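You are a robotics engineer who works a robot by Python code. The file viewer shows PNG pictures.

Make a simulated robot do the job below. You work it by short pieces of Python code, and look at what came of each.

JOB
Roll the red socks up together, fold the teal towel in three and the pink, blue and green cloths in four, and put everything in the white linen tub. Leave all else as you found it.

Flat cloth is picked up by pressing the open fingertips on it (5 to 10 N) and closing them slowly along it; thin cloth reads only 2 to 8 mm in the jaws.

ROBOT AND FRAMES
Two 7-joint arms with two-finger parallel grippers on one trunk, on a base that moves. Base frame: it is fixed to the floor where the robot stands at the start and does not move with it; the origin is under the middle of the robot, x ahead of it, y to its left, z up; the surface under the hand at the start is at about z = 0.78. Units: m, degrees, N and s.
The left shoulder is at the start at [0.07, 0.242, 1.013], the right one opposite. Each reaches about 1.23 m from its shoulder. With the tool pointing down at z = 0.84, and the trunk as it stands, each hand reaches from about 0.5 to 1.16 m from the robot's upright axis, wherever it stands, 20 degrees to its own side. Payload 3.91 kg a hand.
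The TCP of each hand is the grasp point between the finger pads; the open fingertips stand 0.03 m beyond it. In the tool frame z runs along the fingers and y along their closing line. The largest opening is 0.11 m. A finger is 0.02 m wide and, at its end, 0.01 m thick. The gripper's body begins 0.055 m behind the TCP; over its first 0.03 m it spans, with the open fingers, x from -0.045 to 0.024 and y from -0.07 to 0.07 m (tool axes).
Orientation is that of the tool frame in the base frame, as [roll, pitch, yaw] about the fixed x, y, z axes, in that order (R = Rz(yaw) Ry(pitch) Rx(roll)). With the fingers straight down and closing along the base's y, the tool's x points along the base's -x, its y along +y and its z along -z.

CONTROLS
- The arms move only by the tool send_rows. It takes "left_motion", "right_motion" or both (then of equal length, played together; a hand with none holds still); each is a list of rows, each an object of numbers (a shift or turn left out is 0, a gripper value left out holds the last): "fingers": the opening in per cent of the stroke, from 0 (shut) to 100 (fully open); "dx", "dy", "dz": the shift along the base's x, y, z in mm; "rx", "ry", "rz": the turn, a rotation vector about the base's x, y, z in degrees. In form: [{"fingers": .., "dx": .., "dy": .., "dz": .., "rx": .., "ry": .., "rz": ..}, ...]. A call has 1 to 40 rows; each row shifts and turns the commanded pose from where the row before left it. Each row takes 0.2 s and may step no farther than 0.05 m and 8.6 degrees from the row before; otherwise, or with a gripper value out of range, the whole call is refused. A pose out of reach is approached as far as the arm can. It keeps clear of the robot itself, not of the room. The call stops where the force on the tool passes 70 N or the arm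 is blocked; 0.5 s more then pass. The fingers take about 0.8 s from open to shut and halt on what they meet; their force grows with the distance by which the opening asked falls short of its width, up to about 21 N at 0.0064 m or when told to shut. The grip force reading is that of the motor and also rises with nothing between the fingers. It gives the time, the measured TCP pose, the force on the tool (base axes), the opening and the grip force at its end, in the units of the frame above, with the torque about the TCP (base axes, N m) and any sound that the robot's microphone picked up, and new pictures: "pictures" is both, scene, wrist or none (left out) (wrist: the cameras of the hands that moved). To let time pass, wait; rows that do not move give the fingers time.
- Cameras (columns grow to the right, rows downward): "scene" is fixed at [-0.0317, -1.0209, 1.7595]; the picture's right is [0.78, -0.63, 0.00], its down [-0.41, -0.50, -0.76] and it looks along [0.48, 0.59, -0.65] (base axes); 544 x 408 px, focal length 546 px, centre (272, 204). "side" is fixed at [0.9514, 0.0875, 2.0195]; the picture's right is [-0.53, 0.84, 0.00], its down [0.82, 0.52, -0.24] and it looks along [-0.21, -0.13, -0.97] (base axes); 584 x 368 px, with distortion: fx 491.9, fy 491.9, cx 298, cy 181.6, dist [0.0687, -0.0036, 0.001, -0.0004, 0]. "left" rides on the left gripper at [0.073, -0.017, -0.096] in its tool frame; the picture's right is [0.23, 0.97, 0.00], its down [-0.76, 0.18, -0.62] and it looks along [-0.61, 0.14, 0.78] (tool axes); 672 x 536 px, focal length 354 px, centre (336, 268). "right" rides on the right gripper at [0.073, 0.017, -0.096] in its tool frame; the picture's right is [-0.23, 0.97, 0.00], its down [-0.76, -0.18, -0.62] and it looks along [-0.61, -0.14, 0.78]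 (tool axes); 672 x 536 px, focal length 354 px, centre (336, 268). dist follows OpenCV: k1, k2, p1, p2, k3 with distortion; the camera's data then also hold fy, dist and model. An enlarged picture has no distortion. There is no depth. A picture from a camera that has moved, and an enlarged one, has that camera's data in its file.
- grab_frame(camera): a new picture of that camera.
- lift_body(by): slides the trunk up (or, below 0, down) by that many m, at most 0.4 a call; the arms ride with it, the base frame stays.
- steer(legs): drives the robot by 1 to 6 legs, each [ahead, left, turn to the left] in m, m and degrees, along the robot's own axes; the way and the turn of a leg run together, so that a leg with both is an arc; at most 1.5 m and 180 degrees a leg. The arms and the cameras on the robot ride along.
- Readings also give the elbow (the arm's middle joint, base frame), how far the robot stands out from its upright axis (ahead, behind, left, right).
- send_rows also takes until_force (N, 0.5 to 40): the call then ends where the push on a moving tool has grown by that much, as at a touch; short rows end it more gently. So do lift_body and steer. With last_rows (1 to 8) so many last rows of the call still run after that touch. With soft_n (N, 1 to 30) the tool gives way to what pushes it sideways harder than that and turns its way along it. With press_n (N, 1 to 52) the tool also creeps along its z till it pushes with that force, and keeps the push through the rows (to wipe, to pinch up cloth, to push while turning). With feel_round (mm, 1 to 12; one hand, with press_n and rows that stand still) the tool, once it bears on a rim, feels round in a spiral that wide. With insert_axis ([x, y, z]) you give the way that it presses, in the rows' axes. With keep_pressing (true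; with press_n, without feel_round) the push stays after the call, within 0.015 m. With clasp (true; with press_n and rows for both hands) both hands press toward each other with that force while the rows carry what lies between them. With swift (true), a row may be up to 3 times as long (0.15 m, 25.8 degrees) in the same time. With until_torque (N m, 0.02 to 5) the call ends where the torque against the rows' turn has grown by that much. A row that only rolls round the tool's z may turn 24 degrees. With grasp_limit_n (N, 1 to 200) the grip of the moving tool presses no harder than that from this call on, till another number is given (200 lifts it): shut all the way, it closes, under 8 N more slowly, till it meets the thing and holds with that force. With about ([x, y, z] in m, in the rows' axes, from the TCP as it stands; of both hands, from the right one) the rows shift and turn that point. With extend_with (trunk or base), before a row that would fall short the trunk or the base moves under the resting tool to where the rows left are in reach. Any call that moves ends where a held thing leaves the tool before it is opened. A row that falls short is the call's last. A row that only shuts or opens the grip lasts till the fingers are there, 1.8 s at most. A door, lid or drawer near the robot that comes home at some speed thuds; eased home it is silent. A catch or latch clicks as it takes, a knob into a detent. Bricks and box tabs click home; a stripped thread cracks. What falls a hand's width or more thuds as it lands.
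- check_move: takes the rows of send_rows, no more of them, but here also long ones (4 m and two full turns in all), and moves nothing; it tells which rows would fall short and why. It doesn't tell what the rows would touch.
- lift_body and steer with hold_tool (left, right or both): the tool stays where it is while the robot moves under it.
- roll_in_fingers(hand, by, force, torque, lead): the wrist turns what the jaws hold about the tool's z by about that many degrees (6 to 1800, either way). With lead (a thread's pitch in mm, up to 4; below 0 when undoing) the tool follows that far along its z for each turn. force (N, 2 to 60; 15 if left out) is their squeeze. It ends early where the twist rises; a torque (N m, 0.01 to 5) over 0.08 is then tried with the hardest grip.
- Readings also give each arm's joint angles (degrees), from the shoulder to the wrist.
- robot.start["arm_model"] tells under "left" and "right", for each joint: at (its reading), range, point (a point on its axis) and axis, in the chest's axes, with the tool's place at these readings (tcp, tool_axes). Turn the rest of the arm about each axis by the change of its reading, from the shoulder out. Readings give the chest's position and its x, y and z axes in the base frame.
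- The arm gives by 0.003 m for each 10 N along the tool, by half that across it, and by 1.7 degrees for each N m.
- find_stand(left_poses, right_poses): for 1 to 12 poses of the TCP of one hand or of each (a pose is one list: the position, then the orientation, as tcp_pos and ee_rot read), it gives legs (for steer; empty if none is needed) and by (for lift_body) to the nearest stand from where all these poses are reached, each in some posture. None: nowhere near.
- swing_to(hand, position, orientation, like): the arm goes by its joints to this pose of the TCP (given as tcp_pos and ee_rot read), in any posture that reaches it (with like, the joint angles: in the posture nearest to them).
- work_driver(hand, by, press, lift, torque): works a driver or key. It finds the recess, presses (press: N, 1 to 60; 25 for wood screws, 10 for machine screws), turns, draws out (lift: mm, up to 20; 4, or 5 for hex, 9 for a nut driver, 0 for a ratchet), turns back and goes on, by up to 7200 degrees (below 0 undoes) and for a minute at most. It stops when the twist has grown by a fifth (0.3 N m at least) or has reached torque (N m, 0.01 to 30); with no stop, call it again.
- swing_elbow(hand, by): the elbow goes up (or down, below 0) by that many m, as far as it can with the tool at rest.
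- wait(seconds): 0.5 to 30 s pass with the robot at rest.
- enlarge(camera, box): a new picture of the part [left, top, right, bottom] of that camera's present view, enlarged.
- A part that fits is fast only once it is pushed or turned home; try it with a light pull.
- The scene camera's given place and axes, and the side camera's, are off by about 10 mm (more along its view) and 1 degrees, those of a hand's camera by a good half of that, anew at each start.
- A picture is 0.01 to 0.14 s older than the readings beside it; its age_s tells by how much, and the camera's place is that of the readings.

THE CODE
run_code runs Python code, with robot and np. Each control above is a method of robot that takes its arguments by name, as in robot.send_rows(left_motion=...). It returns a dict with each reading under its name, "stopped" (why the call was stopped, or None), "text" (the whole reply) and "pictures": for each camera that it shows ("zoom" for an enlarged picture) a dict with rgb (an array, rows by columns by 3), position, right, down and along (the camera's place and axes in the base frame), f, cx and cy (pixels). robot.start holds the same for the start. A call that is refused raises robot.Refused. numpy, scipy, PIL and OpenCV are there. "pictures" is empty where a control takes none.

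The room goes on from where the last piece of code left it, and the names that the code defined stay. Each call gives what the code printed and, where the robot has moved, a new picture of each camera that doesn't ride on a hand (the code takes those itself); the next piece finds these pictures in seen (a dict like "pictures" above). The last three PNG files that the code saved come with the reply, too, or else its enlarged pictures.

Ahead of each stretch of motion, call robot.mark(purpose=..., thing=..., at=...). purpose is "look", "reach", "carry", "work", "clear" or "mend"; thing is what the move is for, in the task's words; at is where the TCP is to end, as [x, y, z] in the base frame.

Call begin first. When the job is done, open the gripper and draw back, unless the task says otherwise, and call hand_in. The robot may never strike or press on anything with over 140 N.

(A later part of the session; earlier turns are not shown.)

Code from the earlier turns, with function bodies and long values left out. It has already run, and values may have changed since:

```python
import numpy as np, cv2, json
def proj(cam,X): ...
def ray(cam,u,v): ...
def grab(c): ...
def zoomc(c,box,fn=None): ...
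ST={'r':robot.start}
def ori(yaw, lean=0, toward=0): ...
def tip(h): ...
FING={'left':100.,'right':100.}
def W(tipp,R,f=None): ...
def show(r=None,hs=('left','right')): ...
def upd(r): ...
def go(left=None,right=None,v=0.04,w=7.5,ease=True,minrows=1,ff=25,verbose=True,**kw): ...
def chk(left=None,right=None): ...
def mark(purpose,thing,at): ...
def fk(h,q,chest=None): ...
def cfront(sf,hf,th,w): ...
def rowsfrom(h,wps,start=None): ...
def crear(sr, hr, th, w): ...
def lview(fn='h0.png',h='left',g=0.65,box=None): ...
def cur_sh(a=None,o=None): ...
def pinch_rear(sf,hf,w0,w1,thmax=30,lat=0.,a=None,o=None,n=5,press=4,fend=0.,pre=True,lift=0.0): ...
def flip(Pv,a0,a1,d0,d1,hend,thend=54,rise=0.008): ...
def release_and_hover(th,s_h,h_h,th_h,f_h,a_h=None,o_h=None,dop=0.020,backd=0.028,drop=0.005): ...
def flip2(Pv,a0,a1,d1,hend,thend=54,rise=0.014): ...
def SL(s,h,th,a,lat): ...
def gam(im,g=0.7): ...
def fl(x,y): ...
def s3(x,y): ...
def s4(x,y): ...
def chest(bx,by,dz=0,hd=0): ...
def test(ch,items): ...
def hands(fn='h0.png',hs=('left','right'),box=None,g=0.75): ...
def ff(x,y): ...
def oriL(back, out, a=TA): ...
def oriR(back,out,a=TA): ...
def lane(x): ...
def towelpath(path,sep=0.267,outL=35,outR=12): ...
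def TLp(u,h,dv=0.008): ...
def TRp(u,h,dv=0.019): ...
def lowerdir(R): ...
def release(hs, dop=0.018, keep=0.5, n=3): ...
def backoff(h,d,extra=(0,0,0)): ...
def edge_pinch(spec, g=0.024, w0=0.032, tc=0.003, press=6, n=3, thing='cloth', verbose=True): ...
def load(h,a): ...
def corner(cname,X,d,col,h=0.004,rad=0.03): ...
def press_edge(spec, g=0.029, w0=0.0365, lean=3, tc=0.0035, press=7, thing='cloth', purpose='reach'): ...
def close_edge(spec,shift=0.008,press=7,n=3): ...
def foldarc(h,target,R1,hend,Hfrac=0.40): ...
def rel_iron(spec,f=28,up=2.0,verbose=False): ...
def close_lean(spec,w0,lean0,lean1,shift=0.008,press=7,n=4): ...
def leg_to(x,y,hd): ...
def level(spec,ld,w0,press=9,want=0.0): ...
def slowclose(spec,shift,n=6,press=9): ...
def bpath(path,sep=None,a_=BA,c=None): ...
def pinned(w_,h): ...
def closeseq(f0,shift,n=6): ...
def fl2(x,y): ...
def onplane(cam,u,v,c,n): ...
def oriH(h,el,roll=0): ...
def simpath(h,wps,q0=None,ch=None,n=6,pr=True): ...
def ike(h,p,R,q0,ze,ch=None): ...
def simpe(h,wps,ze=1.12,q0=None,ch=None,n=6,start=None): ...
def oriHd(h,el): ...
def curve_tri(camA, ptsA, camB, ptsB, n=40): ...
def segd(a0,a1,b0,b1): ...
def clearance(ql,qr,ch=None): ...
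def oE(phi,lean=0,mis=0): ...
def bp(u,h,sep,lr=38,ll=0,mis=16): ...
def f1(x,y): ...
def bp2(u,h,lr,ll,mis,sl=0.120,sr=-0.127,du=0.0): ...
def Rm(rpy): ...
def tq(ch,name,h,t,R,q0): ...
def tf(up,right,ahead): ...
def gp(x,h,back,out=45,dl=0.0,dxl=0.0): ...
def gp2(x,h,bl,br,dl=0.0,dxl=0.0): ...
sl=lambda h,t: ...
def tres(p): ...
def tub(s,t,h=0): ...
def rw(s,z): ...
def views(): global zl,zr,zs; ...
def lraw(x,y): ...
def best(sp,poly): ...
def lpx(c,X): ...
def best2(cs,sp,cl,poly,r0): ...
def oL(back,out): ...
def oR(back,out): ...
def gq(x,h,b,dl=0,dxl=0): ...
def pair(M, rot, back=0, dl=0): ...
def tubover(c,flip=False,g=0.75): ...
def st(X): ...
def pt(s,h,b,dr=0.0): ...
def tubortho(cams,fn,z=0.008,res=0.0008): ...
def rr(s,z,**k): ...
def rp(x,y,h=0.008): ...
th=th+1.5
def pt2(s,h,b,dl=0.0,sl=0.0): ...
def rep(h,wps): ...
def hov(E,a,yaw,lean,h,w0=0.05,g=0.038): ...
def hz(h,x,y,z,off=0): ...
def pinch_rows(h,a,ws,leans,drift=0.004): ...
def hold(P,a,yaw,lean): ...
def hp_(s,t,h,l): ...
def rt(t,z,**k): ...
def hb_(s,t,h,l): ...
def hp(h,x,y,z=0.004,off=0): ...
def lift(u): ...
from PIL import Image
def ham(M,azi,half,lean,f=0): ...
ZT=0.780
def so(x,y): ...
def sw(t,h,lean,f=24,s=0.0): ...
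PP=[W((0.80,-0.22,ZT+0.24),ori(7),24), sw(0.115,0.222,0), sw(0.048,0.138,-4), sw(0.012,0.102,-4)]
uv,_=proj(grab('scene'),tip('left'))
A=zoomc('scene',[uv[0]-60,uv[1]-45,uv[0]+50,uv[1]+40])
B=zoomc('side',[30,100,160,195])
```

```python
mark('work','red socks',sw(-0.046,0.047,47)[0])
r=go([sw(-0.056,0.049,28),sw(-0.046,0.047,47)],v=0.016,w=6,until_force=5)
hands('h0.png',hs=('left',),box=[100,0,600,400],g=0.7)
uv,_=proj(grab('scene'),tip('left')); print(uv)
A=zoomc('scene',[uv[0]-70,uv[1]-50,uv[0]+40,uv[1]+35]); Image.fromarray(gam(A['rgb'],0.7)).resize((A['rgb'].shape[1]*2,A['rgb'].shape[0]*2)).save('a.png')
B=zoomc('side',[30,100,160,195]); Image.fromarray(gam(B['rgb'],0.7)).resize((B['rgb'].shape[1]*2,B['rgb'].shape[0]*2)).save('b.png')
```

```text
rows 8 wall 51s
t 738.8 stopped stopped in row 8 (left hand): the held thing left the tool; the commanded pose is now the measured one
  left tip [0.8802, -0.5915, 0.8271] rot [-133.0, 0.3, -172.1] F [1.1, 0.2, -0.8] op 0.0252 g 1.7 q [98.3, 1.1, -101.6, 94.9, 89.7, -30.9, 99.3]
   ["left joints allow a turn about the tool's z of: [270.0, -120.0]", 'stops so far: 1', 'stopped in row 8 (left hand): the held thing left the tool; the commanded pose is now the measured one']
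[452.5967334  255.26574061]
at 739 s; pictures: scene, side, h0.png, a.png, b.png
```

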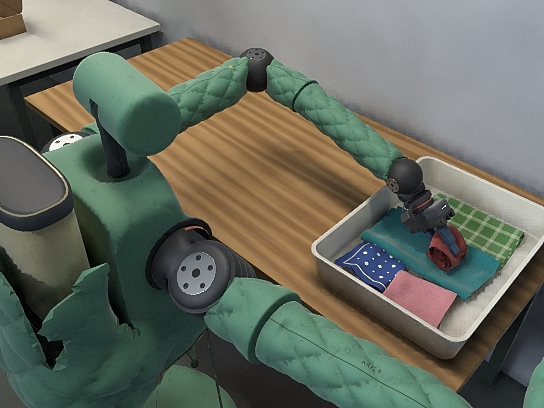

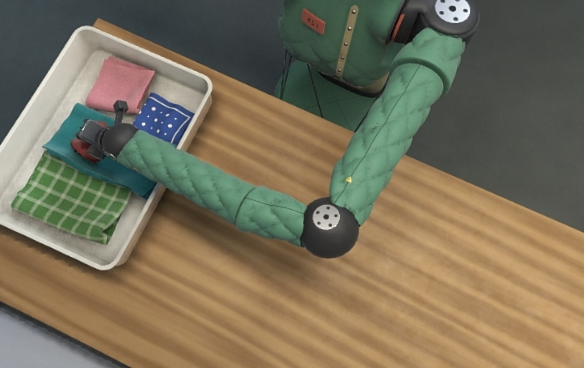

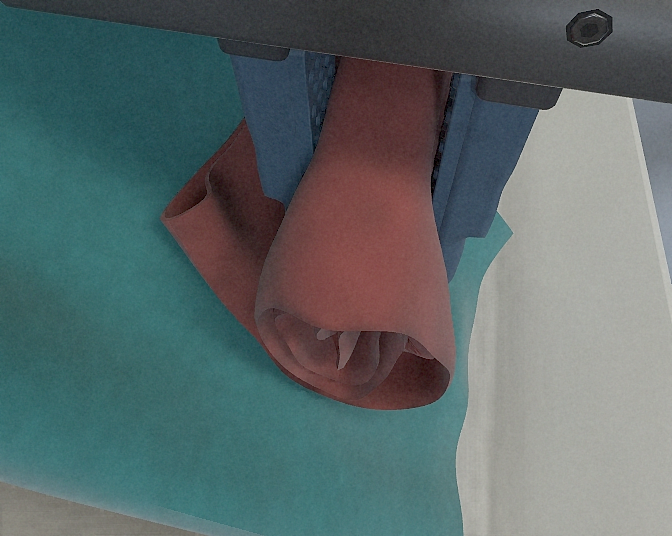

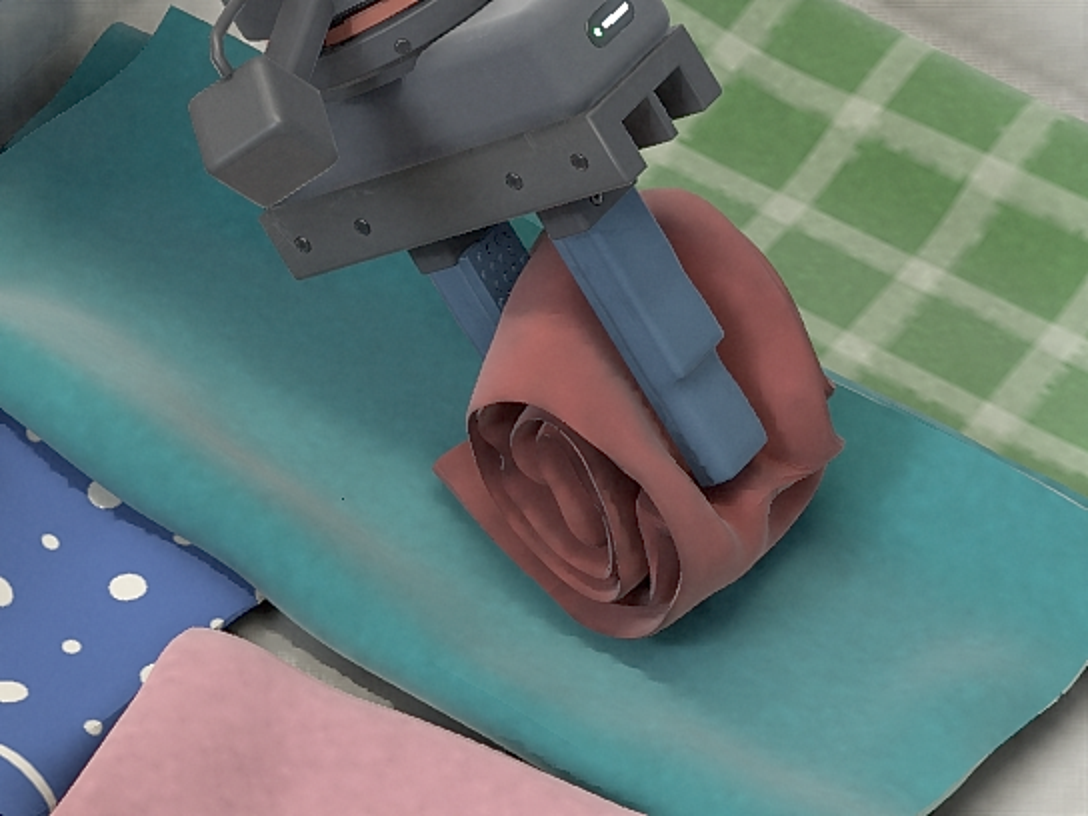

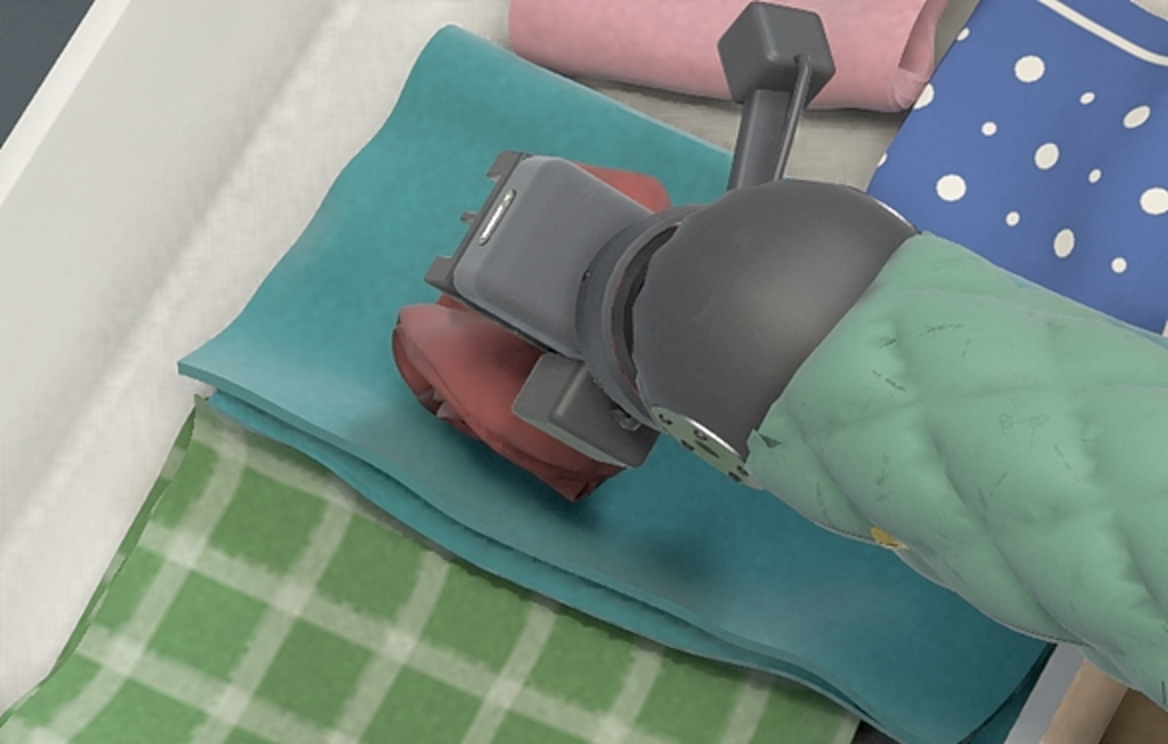

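```python
FING['left']=24
mark('clear','red socks',sw(0.018,0.074,47)[0])
r=go([sw(-0.047,0.0575,47,45),sw(0.018,0.074,47,77)],v=0.012,ff=6)
hands('h0.png',hs=('left',),g=0.7)
A=zoomc('scene',[385,205,495,290]); Image.fromarray(gam(A['rgb'],0.7)).resize((A['rgb'].shape[1]*2,A['rgb'].shape[0]*2)).save('a.png')
B=zoomc('side',[30,100,160,195]); Image.fromarray(gam(B['rgb'],0.7)).resize((B['rgb'].shape[1]*2,B['rgb'].shape[0]*2)).save('b.png')
```

```text
rows 11 wall 53s
t 741.6 stopped None
  left tip [0.8712, -0.5277, 0.8536] rot [-133.1, 0.1, -171.8] F [1.1, 0.1, -0.6] op 0.0851 g 0.0 q [100.1, 8.1, -100.7, 101.9, 90.2, -32.1, 99.8]
   ["left joints allow a turn about the tool's z of: [270.0, -120.0]", 'stops so far: 1']
at 742 s; pictures: scene, side, h0.png, a.png, b.png
```

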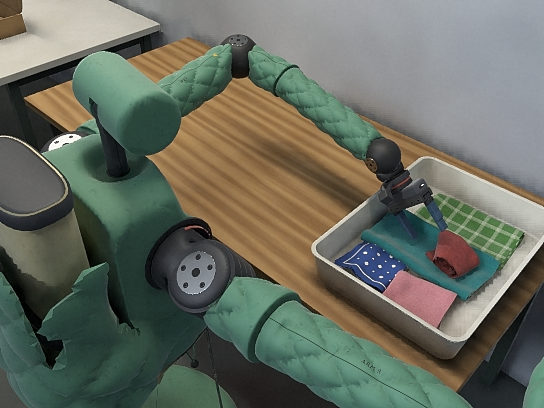

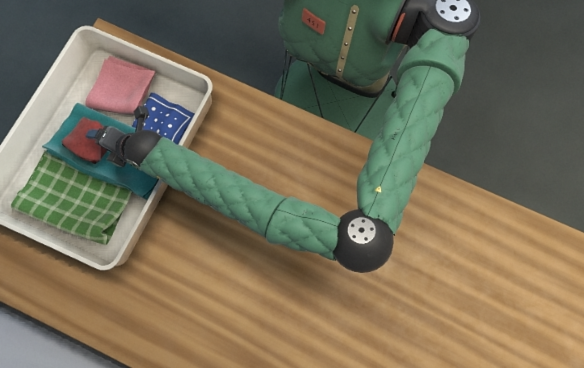

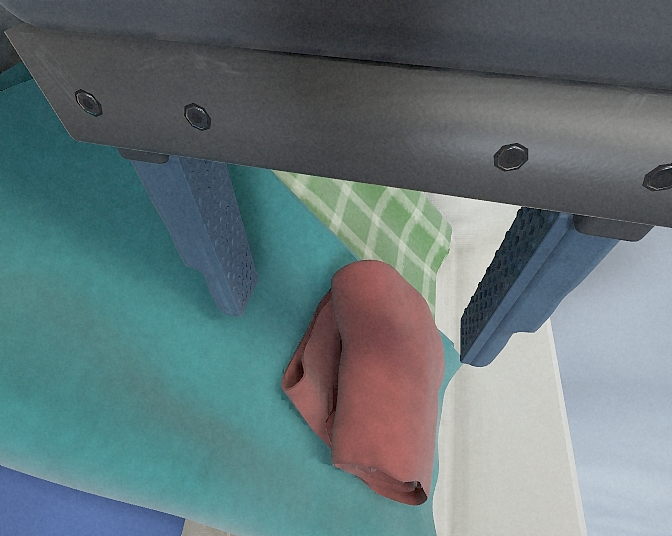

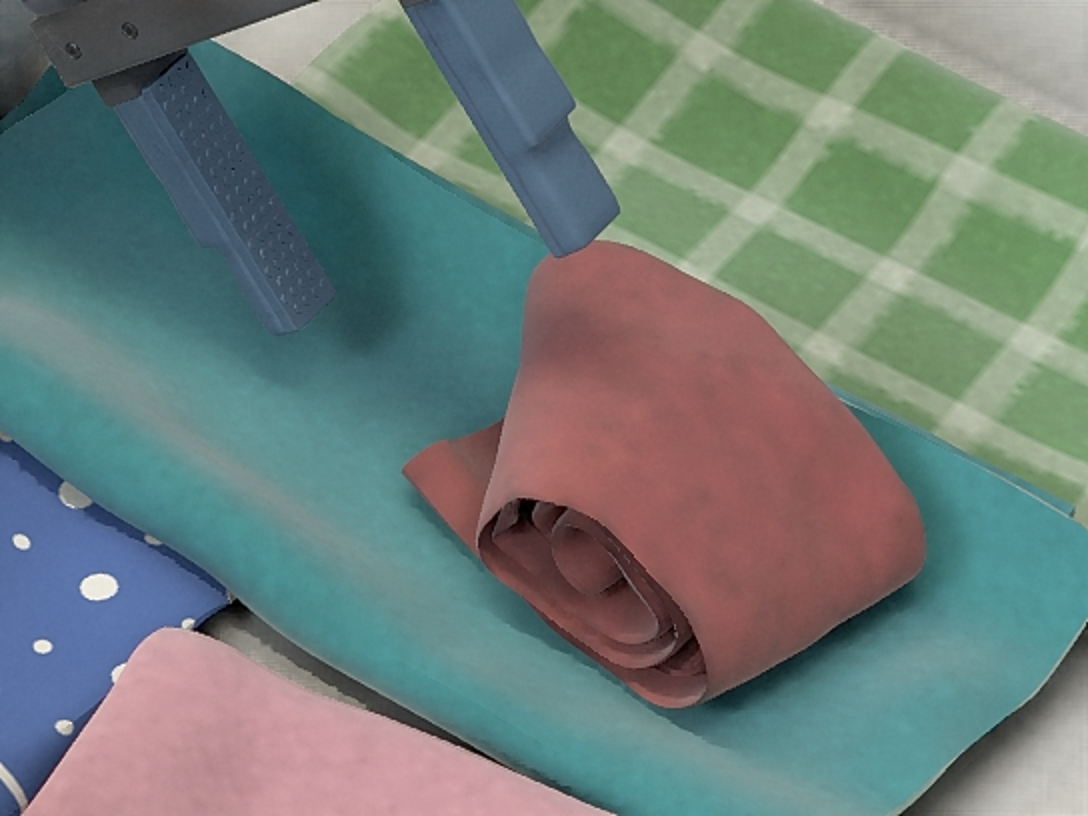

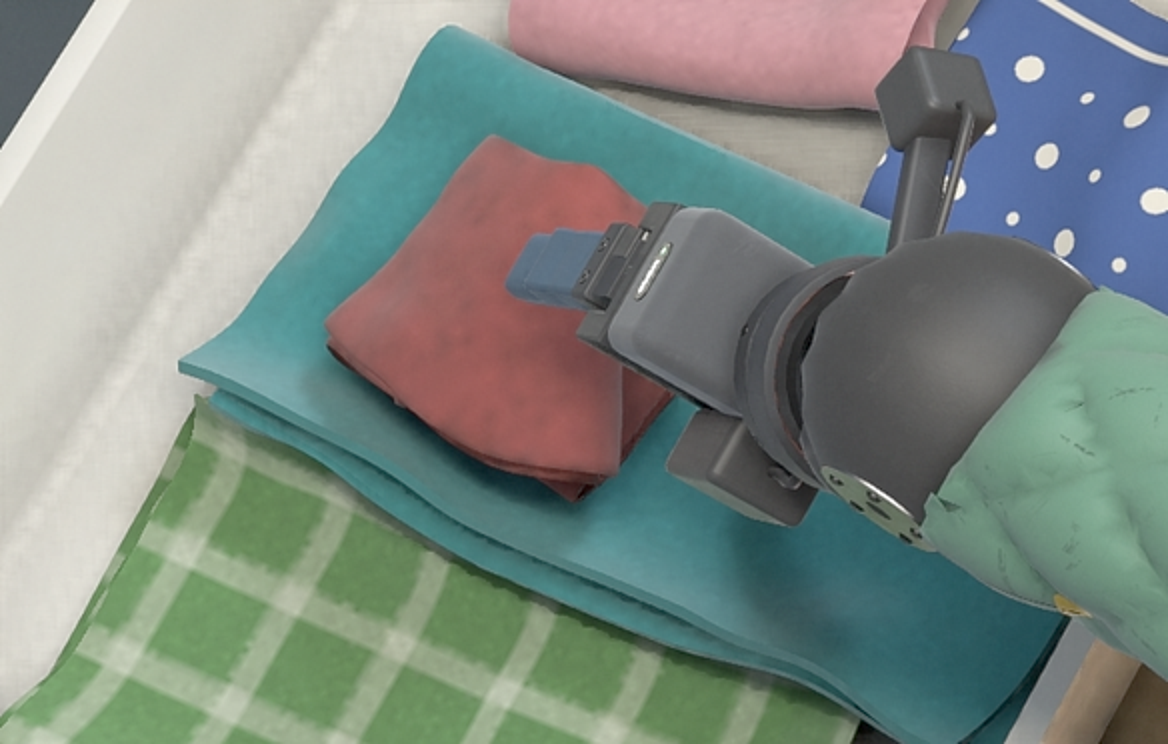

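```python
PP=[sw(0.04,0.15,38,80), sw(0.14,0.24,22,90), W((0.80,-0.12,1.03),ori(5,10,95),100)]
mark('clear','red socks',PP[-1][0])
r=go(PP,v=0.04)
A=zoomc('scene',[305,150,544,365]); Image.fromarray(gam(A['rgb'],0.8)).resize((A['rgb'].shape[1]*2,A['rgb'].shape[0]*2)).save('a.png')
B=zoomc('side',[0,20,230,275]); Image.fromarray(gam(B['rgb'],0.8)).resize((B['rgb'].shape[1]*2,B['rgb'].shape[0]*2)).save('b.png')
tubortho([B],'c.png',z=0.02,res=0.0006)
```

```text
rows 14 wall 7s
t 745.3 stopped None
  left tip [0.8001, -0.1202, 1.0306] rot [-169.8, -0.2, -175.3] F [0.1, 0.5, -0.4] op 0.108 g 0.1 q [119.7, 39.6, -96.2, 117.9, 118.4, -80.7, 76.4]
   ["left joints allow a turn about the tool's z of: [260.0, -130.0]", 'stops so far: 1']
at 745 s; pictures: scene, side, a.png, b.png, c.png
```

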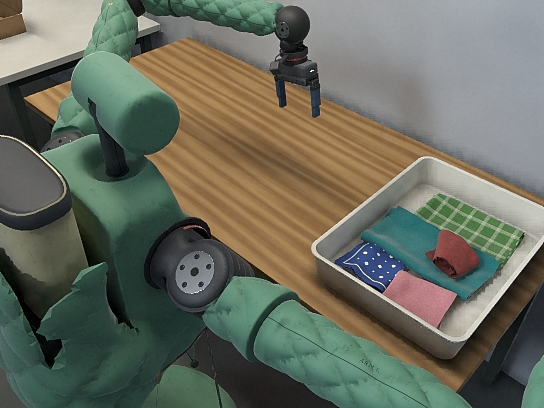

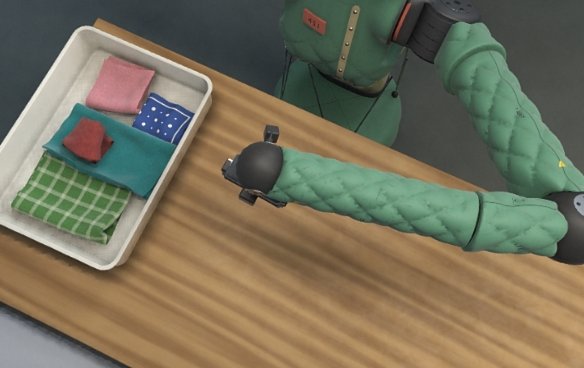

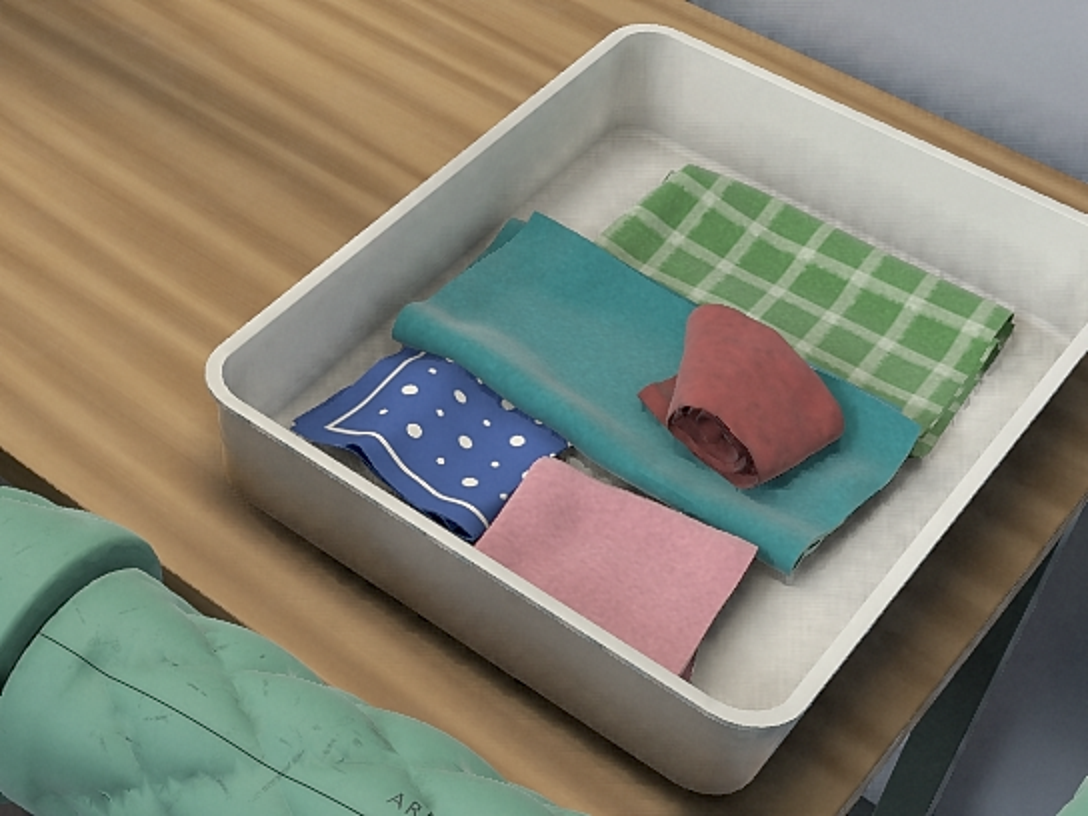

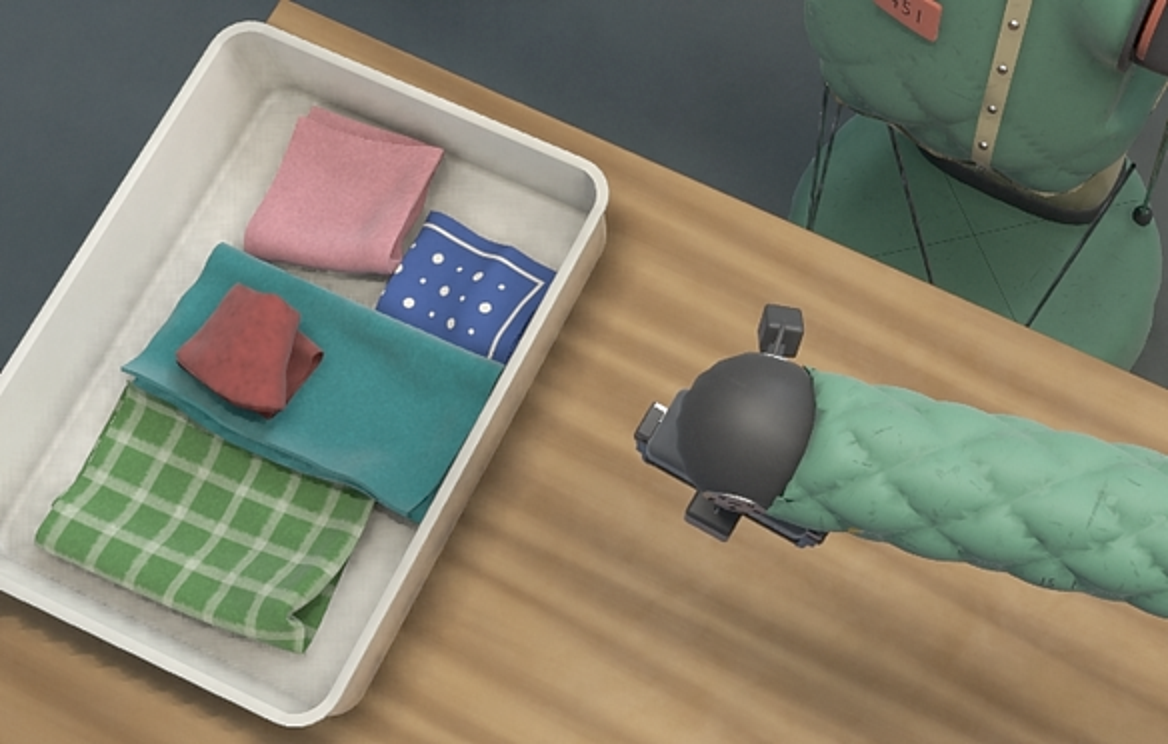

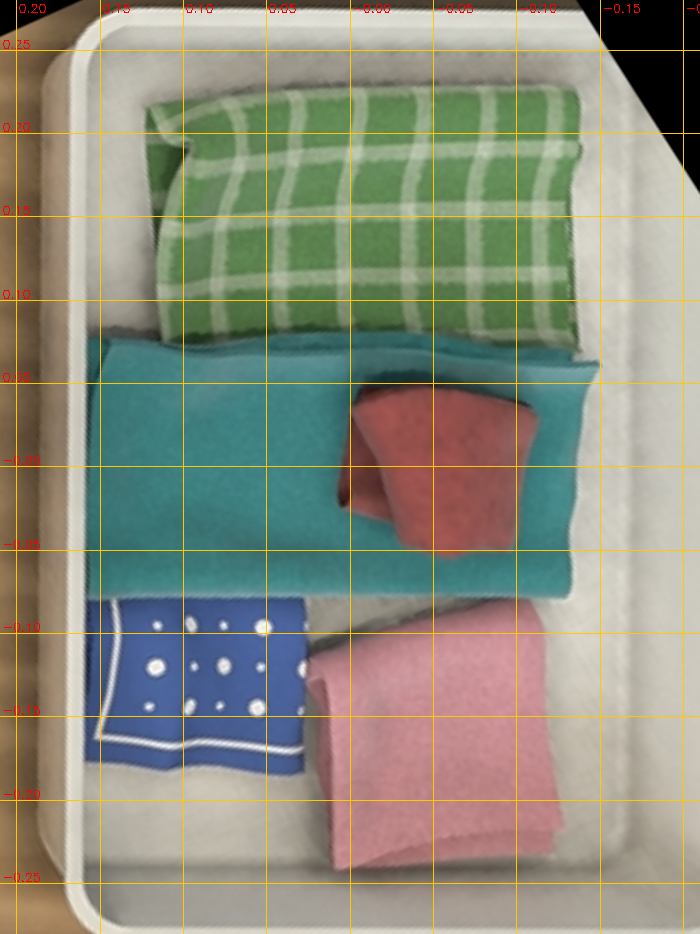

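```python
A0=zoomc('scene',[385,205,495,290])
r=upd(robot.wait(seconds=4)); show(r)
A1=zoomc('scene',[385,205,495,290])
Image.fromarray(np.hstack([gam(A0['rgb'],0.7),gam(A1['rgb'],0.7)])).save('a.png')
s0=robot.start['pictures']
now={c:robot.grab_frame(camera=c)['pictures'][c]['rgb'] for c in ('scene','side')}
Image.fromarray(np.hstack([s0['scene']['rgb'],now['scene']])).save('b.png')
Image.fromarray(np.hstack([s0['side']['rgb'],now['side']])).save('c.png')
```

```text
t 749.3 stopped None
  left tip [0.7999, -0.1202, 1.0308] rot [-169.7, -0.2, -175.3] F [0.3, 0.8, -0.5] op 0.108 g 0.1 q [119.7, 39.6, -96.2, 117.9, 118.4, -80.7, 76.5]
  right tip [0.9041, -0.9048, 1.015] rot [172.4, -11.6, -6.3] F [0.3, 0.3, -0.5] op 0.0644 g 0.1 q [123.3, 86.4, -100.7, 98.4, -96.7, 103.8, 21.4]
at 749 s; pictures: scene, side, a.png, b.png, c.png
```

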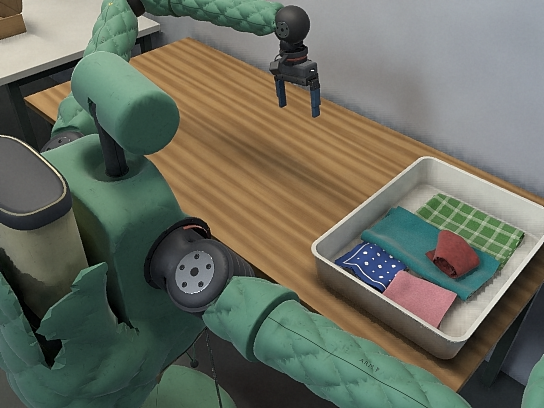

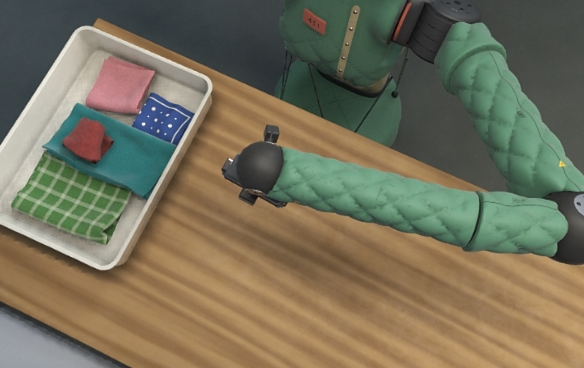

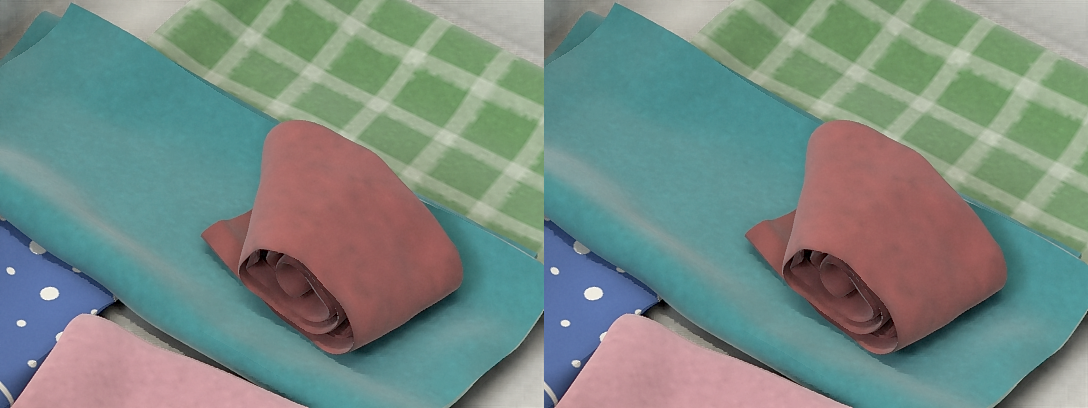

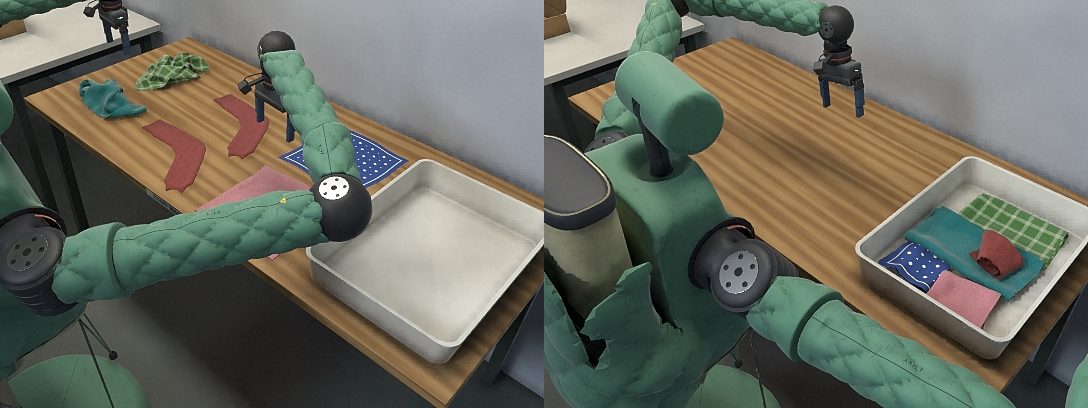

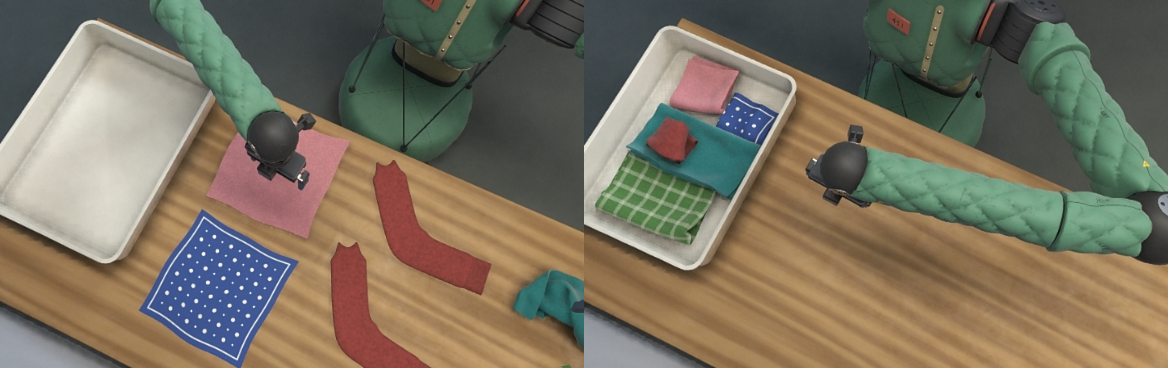

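Request:
hand_in()

```text
Handed in.
```

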